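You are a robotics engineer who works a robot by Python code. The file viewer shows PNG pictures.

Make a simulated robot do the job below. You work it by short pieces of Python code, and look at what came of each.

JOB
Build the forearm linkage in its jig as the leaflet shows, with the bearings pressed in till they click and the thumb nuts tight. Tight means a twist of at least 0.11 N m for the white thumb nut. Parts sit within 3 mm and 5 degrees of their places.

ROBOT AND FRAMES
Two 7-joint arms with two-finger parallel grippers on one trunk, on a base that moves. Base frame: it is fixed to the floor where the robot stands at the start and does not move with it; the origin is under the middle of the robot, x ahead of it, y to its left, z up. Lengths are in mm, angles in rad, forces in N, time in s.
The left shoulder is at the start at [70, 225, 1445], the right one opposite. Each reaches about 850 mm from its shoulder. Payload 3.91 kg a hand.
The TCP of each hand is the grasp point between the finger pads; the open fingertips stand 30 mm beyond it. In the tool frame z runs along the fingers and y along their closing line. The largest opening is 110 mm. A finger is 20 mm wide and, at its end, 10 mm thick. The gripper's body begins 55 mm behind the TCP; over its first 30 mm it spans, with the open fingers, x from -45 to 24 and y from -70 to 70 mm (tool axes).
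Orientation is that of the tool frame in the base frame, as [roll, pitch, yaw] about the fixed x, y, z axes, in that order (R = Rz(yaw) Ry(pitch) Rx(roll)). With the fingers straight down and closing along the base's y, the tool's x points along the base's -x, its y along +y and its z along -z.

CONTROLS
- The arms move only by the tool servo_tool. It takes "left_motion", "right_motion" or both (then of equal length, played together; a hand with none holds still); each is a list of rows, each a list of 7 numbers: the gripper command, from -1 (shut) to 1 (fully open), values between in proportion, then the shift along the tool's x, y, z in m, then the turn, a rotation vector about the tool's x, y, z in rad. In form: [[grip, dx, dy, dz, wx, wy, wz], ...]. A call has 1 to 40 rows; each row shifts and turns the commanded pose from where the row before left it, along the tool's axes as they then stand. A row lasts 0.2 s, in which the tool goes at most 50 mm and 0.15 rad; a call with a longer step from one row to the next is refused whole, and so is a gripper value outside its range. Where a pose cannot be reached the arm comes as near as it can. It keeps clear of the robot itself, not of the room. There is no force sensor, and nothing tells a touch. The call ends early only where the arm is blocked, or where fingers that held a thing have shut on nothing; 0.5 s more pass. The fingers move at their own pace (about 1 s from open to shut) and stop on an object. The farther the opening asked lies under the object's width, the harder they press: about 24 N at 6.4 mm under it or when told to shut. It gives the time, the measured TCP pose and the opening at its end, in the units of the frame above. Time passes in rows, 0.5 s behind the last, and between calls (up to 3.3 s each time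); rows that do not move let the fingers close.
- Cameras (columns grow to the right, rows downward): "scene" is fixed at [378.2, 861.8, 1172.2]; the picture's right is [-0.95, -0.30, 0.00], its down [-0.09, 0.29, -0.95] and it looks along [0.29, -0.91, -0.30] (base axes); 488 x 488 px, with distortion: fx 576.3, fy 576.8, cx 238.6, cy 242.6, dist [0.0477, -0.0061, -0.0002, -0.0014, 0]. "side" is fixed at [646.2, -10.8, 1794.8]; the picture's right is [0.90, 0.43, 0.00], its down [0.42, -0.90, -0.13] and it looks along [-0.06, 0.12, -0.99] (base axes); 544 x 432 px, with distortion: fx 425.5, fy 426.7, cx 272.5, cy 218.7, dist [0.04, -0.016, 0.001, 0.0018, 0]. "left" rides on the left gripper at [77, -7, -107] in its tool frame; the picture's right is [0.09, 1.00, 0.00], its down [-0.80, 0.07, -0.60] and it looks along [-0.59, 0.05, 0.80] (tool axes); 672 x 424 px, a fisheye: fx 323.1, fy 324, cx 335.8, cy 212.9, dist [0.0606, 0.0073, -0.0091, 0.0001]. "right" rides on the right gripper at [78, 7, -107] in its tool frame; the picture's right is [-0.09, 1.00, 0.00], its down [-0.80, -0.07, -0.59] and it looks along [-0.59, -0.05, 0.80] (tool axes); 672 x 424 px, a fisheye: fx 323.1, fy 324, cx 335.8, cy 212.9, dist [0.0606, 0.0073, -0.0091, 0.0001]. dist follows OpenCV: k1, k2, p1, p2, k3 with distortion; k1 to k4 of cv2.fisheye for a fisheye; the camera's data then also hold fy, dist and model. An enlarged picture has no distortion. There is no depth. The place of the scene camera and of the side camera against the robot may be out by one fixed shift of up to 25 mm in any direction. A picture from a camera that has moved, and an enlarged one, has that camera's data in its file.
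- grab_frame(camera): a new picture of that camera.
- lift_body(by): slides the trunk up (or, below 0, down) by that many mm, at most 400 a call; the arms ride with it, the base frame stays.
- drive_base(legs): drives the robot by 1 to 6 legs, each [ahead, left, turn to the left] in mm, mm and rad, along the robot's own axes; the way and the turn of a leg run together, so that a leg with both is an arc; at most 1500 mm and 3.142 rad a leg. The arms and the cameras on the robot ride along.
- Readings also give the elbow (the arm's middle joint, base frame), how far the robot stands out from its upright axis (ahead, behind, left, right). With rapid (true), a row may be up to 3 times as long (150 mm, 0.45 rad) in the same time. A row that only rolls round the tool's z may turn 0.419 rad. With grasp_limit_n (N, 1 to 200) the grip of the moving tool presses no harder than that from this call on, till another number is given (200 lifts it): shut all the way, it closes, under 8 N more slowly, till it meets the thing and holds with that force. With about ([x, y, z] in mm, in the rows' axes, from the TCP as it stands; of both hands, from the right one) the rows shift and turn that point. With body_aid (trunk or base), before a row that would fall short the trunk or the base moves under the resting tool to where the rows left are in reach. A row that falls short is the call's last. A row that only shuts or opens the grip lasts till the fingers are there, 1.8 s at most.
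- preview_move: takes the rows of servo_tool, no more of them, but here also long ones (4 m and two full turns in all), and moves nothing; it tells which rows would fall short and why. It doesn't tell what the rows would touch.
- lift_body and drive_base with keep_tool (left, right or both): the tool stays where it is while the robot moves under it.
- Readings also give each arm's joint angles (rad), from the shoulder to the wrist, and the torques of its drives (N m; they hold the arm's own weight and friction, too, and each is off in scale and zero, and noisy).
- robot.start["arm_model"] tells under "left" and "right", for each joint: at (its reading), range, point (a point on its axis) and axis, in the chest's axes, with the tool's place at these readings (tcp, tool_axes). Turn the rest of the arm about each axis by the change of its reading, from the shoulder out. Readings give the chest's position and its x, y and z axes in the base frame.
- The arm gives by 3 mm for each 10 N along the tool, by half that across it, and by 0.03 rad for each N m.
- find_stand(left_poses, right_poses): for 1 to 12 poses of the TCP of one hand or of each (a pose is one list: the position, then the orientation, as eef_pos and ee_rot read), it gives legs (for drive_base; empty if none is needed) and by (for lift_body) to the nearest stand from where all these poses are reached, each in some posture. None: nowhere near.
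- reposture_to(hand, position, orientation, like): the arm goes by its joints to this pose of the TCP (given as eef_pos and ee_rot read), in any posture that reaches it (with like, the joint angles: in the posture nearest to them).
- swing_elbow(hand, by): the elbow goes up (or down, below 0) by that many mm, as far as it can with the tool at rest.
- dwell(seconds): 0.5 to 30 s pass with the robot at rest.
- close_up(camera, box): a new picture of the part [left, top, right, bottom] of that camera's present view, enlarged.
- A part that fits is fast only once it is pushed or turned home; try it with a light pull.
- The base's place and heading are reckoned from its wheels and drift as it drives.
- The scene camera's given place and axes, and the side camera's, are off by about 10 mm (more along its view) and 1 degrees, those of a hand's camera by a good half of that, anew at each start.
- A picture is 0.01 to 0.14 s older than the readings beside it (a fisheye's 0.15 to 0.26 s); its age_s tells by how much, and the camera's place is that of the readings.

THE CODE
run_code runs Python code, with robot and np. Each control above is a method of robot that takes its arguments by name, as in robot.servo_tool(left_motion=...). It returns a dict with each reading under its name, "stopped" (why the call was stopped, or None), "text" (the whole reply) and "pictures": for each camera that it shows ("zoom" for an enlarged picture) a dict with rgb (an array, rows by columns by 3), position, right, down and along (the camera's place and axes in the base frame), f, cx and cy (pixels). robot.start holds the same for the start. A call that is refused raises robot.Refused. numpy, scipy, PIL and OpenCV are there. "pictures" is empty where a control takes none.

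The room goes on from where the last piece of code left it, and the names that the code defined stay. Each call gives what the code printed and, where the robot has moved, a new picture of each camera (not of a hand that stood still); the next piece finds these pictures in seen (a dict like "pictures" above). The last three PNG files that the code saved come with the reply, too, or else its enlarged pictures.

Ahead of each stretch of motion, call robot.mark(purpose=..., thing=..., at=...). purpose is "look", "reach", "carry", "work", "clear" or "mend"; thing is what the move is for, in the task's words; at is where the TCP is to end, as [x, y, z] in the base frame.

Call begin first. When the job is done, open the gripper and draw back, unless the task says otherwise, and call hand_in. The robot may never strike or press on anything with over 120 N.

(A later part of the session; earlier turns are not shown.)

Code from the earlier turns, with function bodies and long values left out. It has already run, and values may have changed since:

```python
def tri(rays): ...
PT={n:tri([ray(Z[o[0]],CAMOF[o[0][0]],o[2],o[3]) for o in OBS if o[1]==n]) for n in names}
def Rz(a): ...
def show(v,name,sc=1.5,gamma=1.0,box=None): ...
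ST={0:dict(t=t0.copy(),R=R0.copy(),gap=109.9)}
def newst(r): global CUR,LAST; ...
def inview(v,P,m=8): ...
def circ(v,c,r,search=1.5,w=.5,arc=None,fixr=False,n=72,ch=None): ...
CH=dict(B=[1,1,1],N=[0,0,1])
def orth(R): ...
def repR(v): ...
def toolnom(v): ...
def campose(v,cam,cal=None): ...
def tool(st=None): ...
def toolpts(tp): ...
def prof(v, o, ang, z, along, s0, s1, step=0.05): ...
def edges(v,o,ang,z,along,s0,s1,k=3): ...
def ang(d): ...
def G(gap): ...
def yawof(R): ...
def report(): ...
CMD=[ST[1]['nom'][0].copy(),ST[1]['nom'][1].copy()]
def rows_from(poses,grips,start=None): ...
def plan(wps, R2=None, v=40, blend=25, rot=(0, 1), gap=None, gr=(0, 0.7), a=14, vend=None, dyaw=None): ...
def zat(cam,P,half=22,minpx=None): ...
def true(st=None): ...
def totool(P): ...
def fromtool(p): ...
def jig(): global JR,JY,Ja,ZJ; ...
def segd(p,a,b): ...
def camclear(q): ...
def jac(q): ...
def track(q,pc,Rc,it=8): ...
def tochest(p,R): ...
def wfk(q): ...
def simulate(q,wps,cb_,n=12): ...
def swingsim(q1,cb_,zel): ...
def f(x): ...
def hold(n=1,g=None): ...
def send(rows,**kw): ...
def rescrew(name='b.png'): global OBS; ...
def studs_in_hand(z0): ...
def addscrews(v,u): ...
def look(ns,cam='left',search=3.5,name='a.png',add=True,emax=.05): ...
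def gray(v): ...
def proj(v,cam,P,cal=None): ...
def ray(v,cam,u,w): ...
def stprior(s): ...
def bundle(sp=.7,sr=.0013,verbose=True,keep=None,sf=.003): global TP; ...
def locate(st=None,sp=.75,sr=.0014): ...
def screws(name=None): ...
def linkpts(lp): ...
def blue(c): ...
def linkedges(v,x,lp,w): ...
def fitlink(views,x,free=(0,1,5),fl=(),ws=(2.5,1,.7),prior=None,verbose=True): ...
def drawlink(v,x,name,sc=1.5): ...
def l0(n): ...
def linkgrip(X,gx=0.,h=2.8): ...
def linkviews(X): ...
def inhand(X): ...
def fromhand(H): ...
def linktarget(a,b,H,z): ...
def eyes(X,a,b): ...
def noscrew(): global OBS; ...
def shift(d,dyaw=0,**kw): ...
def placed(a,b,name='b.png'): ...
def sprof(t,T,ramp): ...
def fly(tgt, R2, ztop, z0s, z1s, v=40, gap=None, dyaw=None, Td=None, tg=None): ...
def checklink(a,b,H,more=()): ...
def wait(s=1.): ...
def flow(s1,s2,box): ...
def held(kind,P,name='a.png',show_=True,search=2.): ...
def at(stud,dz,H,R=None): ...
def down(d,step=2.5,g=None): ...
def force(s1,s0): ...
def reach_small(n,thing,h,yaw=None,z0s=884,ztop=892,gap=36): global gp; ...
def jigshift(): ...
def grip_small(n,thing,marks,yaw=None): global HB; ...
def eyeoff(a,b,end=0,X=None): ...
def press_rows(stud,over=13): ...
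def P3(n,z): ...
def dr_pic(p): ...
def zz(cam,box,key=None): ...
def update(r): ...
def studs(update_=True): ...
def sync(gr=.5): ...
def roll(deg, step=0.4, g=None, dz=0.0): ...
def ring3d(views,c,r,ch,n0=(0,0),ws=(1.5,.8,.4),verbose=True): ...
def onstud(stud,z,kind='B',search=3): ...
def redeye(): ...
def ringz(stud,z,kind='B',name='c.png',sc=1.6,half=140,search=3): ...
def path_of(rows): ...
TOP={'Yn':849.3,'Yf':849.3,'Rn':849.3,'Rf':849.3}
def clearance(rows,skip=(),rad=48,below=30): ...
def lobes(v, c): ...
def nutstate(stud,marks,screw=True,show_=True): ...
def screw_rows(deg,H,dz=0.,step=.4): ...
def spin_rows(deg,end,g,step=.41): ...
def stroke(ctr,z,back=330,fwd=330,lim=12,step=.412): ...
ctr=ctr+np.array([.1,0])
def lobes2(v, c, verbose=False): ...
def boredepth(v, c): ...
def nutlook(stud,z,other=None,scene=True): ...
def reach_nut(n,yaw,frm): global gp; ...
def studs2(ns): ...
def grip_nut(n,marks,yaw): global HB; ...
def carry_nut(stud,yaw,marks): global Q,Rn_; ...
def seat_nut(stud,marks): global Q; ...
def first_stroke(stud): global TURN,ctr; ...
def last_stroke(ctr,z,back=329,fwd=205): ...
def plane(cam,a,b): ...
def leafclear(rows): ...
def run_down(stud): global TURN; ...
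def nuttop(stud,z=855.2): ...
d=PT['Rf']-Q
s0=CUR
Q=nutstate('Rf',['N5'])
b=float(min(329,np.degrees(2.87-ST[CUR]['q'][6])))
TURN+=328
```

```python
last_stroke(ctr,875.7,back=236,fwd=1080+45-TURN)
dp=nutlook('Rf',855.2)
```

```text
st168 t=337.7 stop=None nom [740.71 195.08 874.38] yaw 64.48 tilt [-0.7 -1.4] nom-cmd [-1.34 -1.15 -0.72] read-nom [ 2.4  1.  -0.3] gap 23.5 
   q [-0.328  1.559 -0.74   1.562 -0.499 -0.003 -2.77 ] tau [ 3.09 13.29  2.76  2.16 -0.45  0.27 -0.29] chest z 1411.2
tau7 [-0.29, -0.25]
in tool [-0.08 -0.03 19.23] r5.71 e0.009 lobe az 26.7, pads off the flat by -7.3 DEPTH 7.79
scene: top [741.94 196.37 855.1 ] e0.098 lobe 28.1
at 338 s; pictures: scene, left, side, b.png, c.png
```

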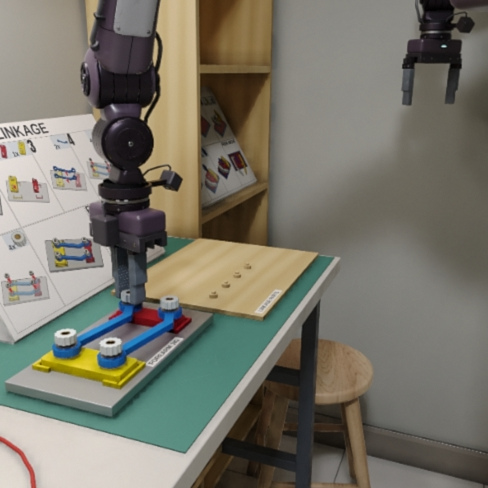

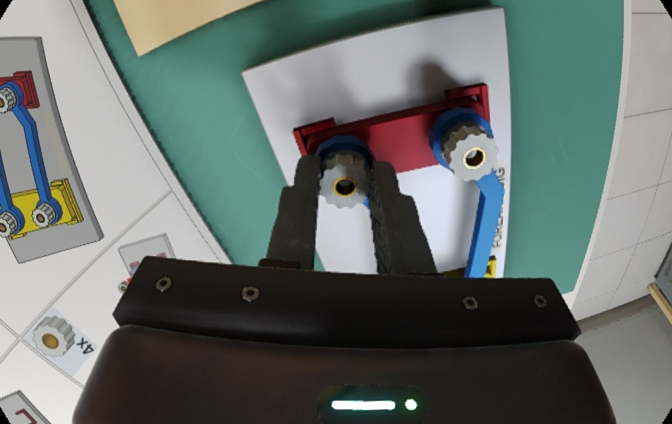

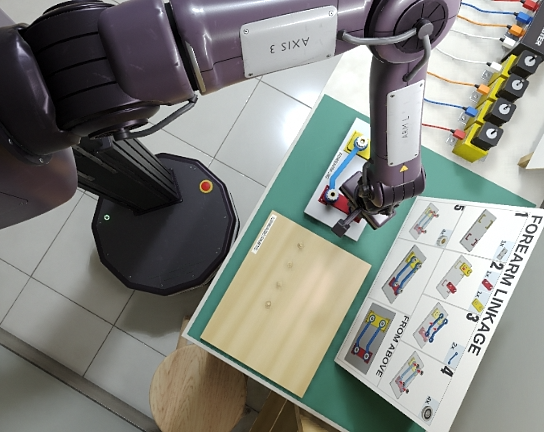

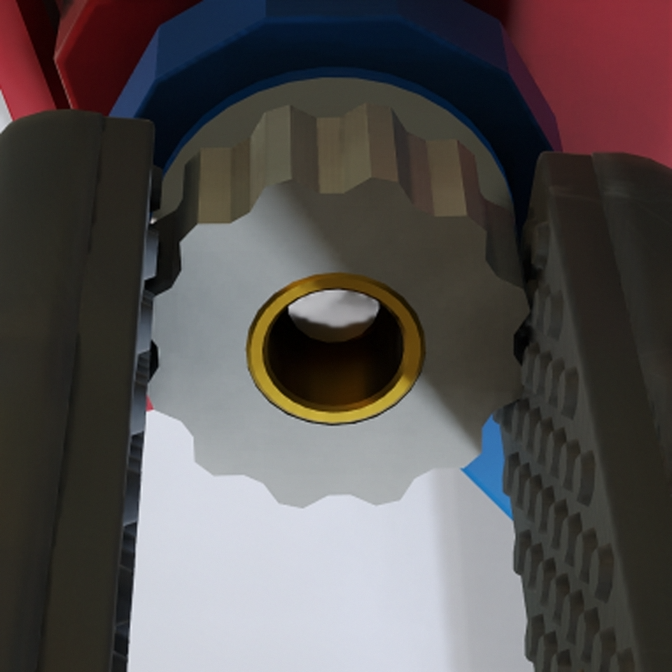

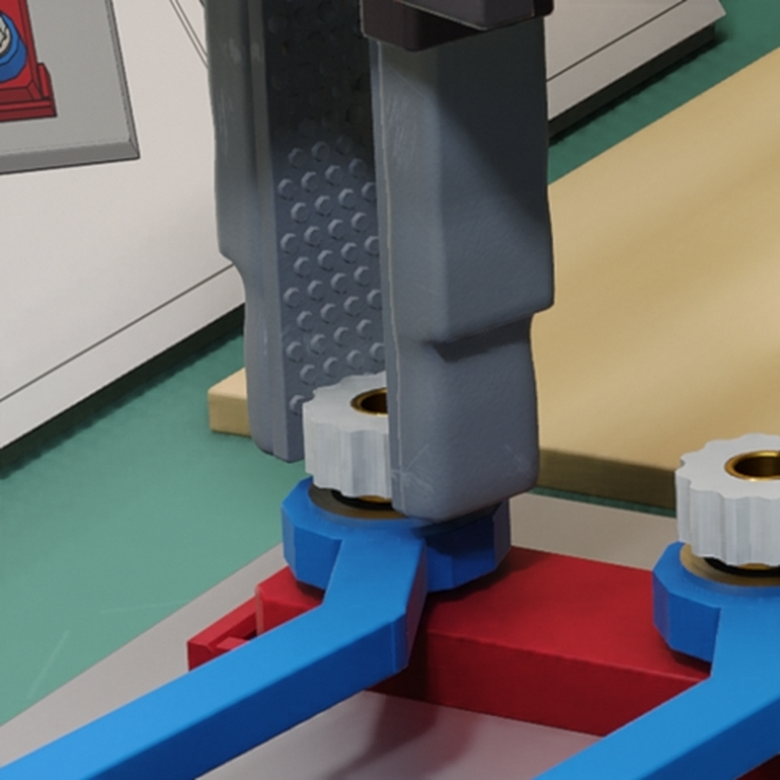

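```python
tgt=np.array([650,90,1000.])
rows=plan([CMD[0]+[0,0,55],tgt],v=36,blend=25,gap=110,gr=(.25,1))
rows=hold(1,G(40))+[[G(40) if w[0]<0 else w[0]]+w[1:] for w in rows]
print(len(rows),leafclear(rows),path_of(rows).round(0).tolist())
robot.mark(purpose='clear',thing='white thumb nut',at=tgt.tolist())
send(rows); wait(.5)
jigshift()
for s in ('Yf','Yn','Rf','Rn'):
    P=np.r_[PT[s][:2],855.2]; v=zat('scene',P); c,rr,e=circ(v,P,5.72,2,ch=CH['N'],w=.4); t,d=ray(v,'scene',*proj(v,'scene',c)); print(s,tri([(t,d),(PT[s],np.array([0,0,1.]))]).round(2),'r%.2f e%.3f lobe %.1f'%(rr,e,lobes2(v,c)))
show(zat('scene',[PT[s]-[0,0,15] for s in TOP],50),'a.png',2)
show(zat('left',[PT[s]-[0,0,15] for s in TOP],50),'b.png',1.5)
show(zz('side',[335,290,415,375]),'c.png',1.6)
```

```text
10 85.27511992921566 [[742.0, 196.0, 875.0], [742.0, 196.0, 875.0], [742.0, 196.0, 881.0], [742.0, 196.0, 900.0], [737.0, 191.0, 929.0], [720.0, 171.0, 947.0], [701.0, 149.0, 961.0], [683.0, 128.0, 975.0], [665.0, 107.0, 989.0], [654.0, 94.0, 997.0], [650.0, 90.0, 1000.0]]
st170 t=340.9 stop=None nom [ 647.99   90.39 1001.94] yaw 64.02 tilt [ 1.1 -4. ] nom-cmd [-2.01  0.39  1.94] read-nom [ 1.1  0.4 -1.4] gap 110.0 
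   q [-0.291  1.984 -0.677  2.238 -0.529 -0.182 -2.297] tau [ 6.    9.96  3.31  2.26 -0.08  0.09  0.02] chest z 1410.7
c5 [665. 370.] [-0.25  0.19] 0.98
c5 [783. 362.] [-0.03  0.1 ] 0.97
c4 [647. 234.] [-0.07  0.13] 0.99
c4 [660. 225.] [-0.65 -0.2 ] 0.83
s3 n/a
s3 [653. 314.] [ 0.45 -0.23] 0.92
s2 [656. 182.] [-5.94  0.53] 0.76
s2 [763. 174.] [ 0.81 -0.18] 0.63
Yf [752.63 336.15 855.17] r5.67 e0.032 lobe 20.6
Yn [690.89 341.3  855.18] r5.67 e0.027 lobe 0.3
Rf [742.   196.4  855.07] r5.64 e0.041 lobe 27.3
Rn [680.23 201.73 855.17] r5.62 e0.041 lobe 1.7
at 341 s; pictures: scene, left, side, a.png, b.png, c.png
```

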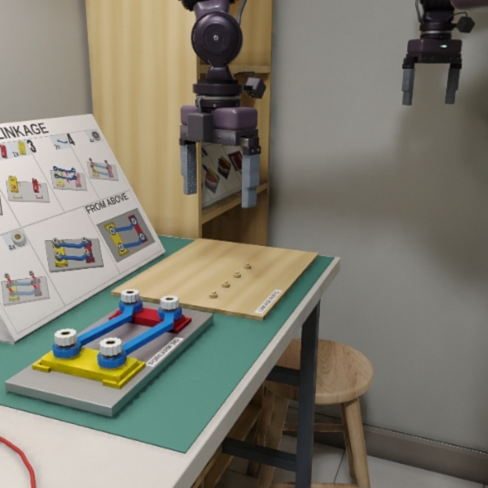

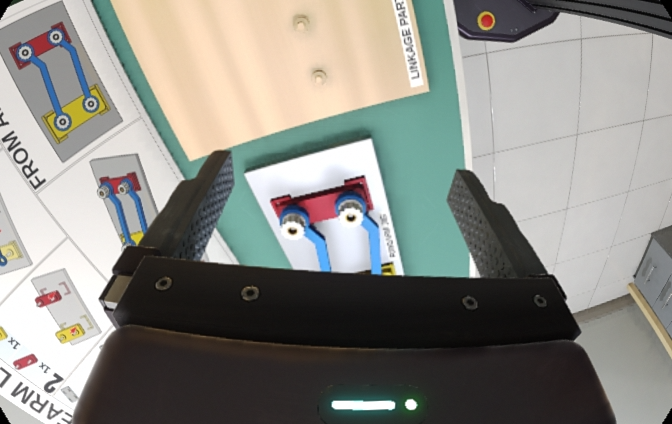

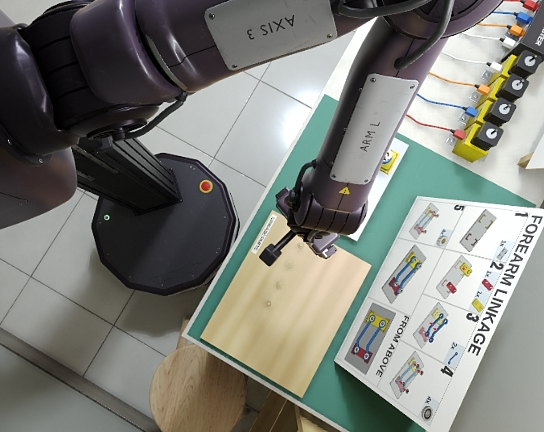

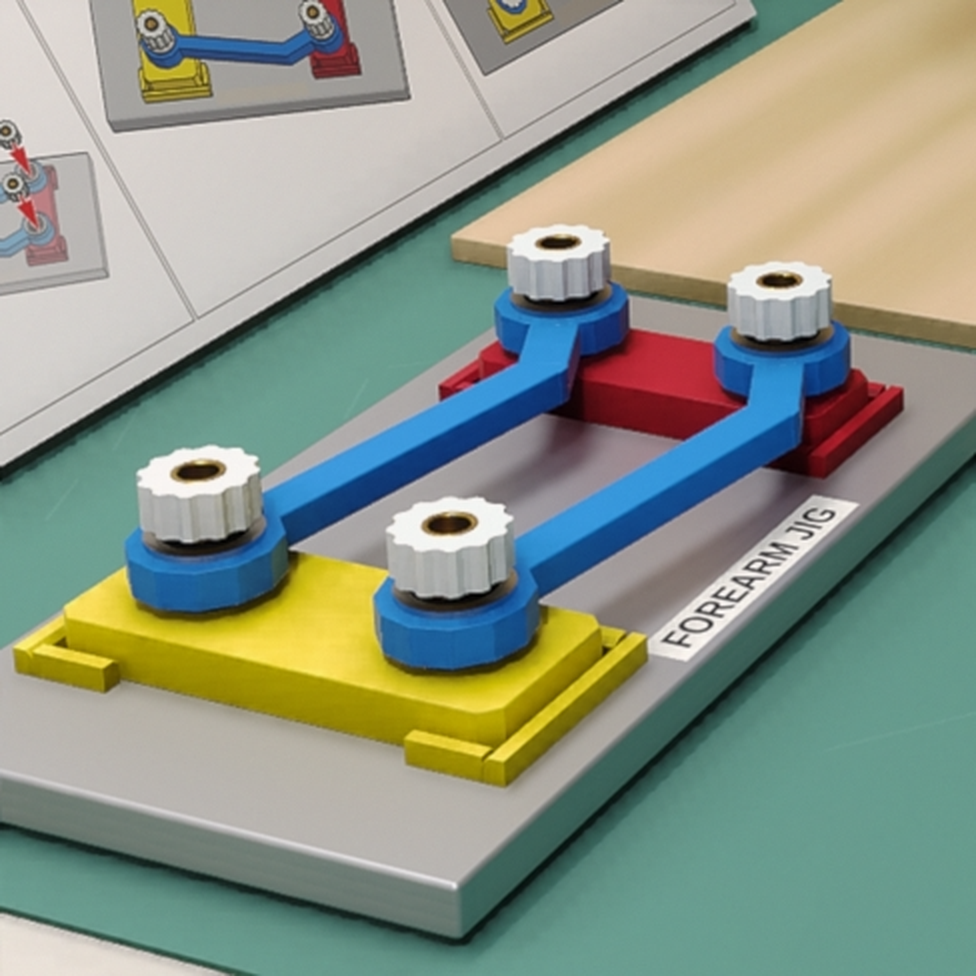

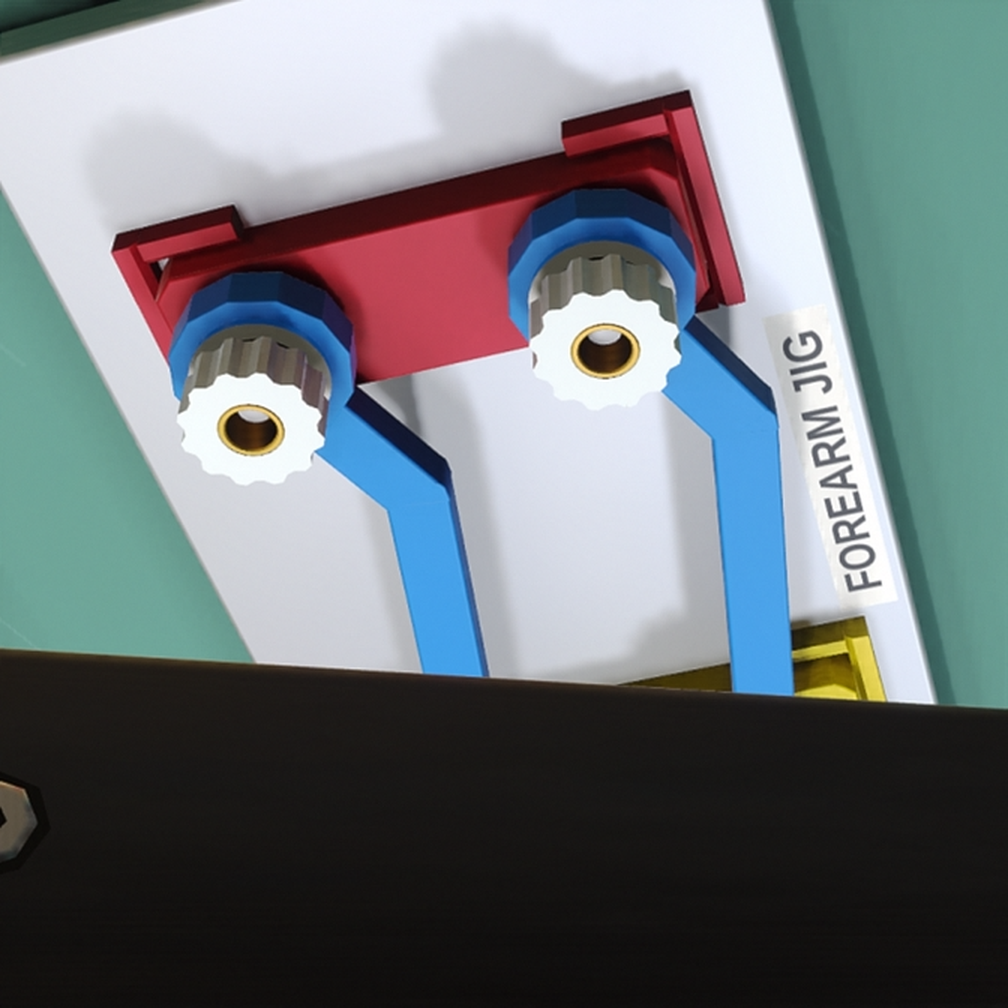

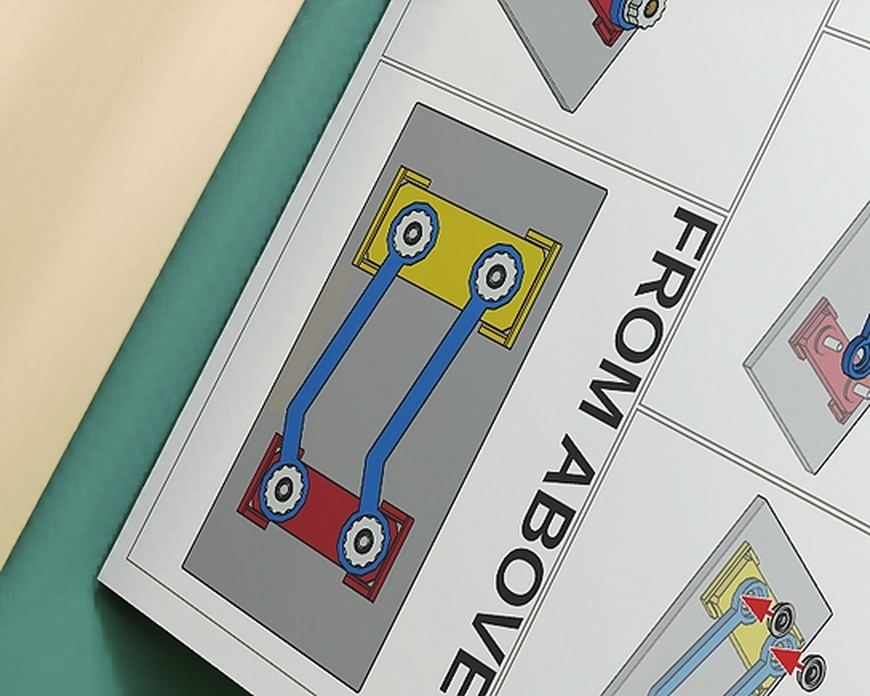

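Request:
hand_in()

```text
Handed in.
```

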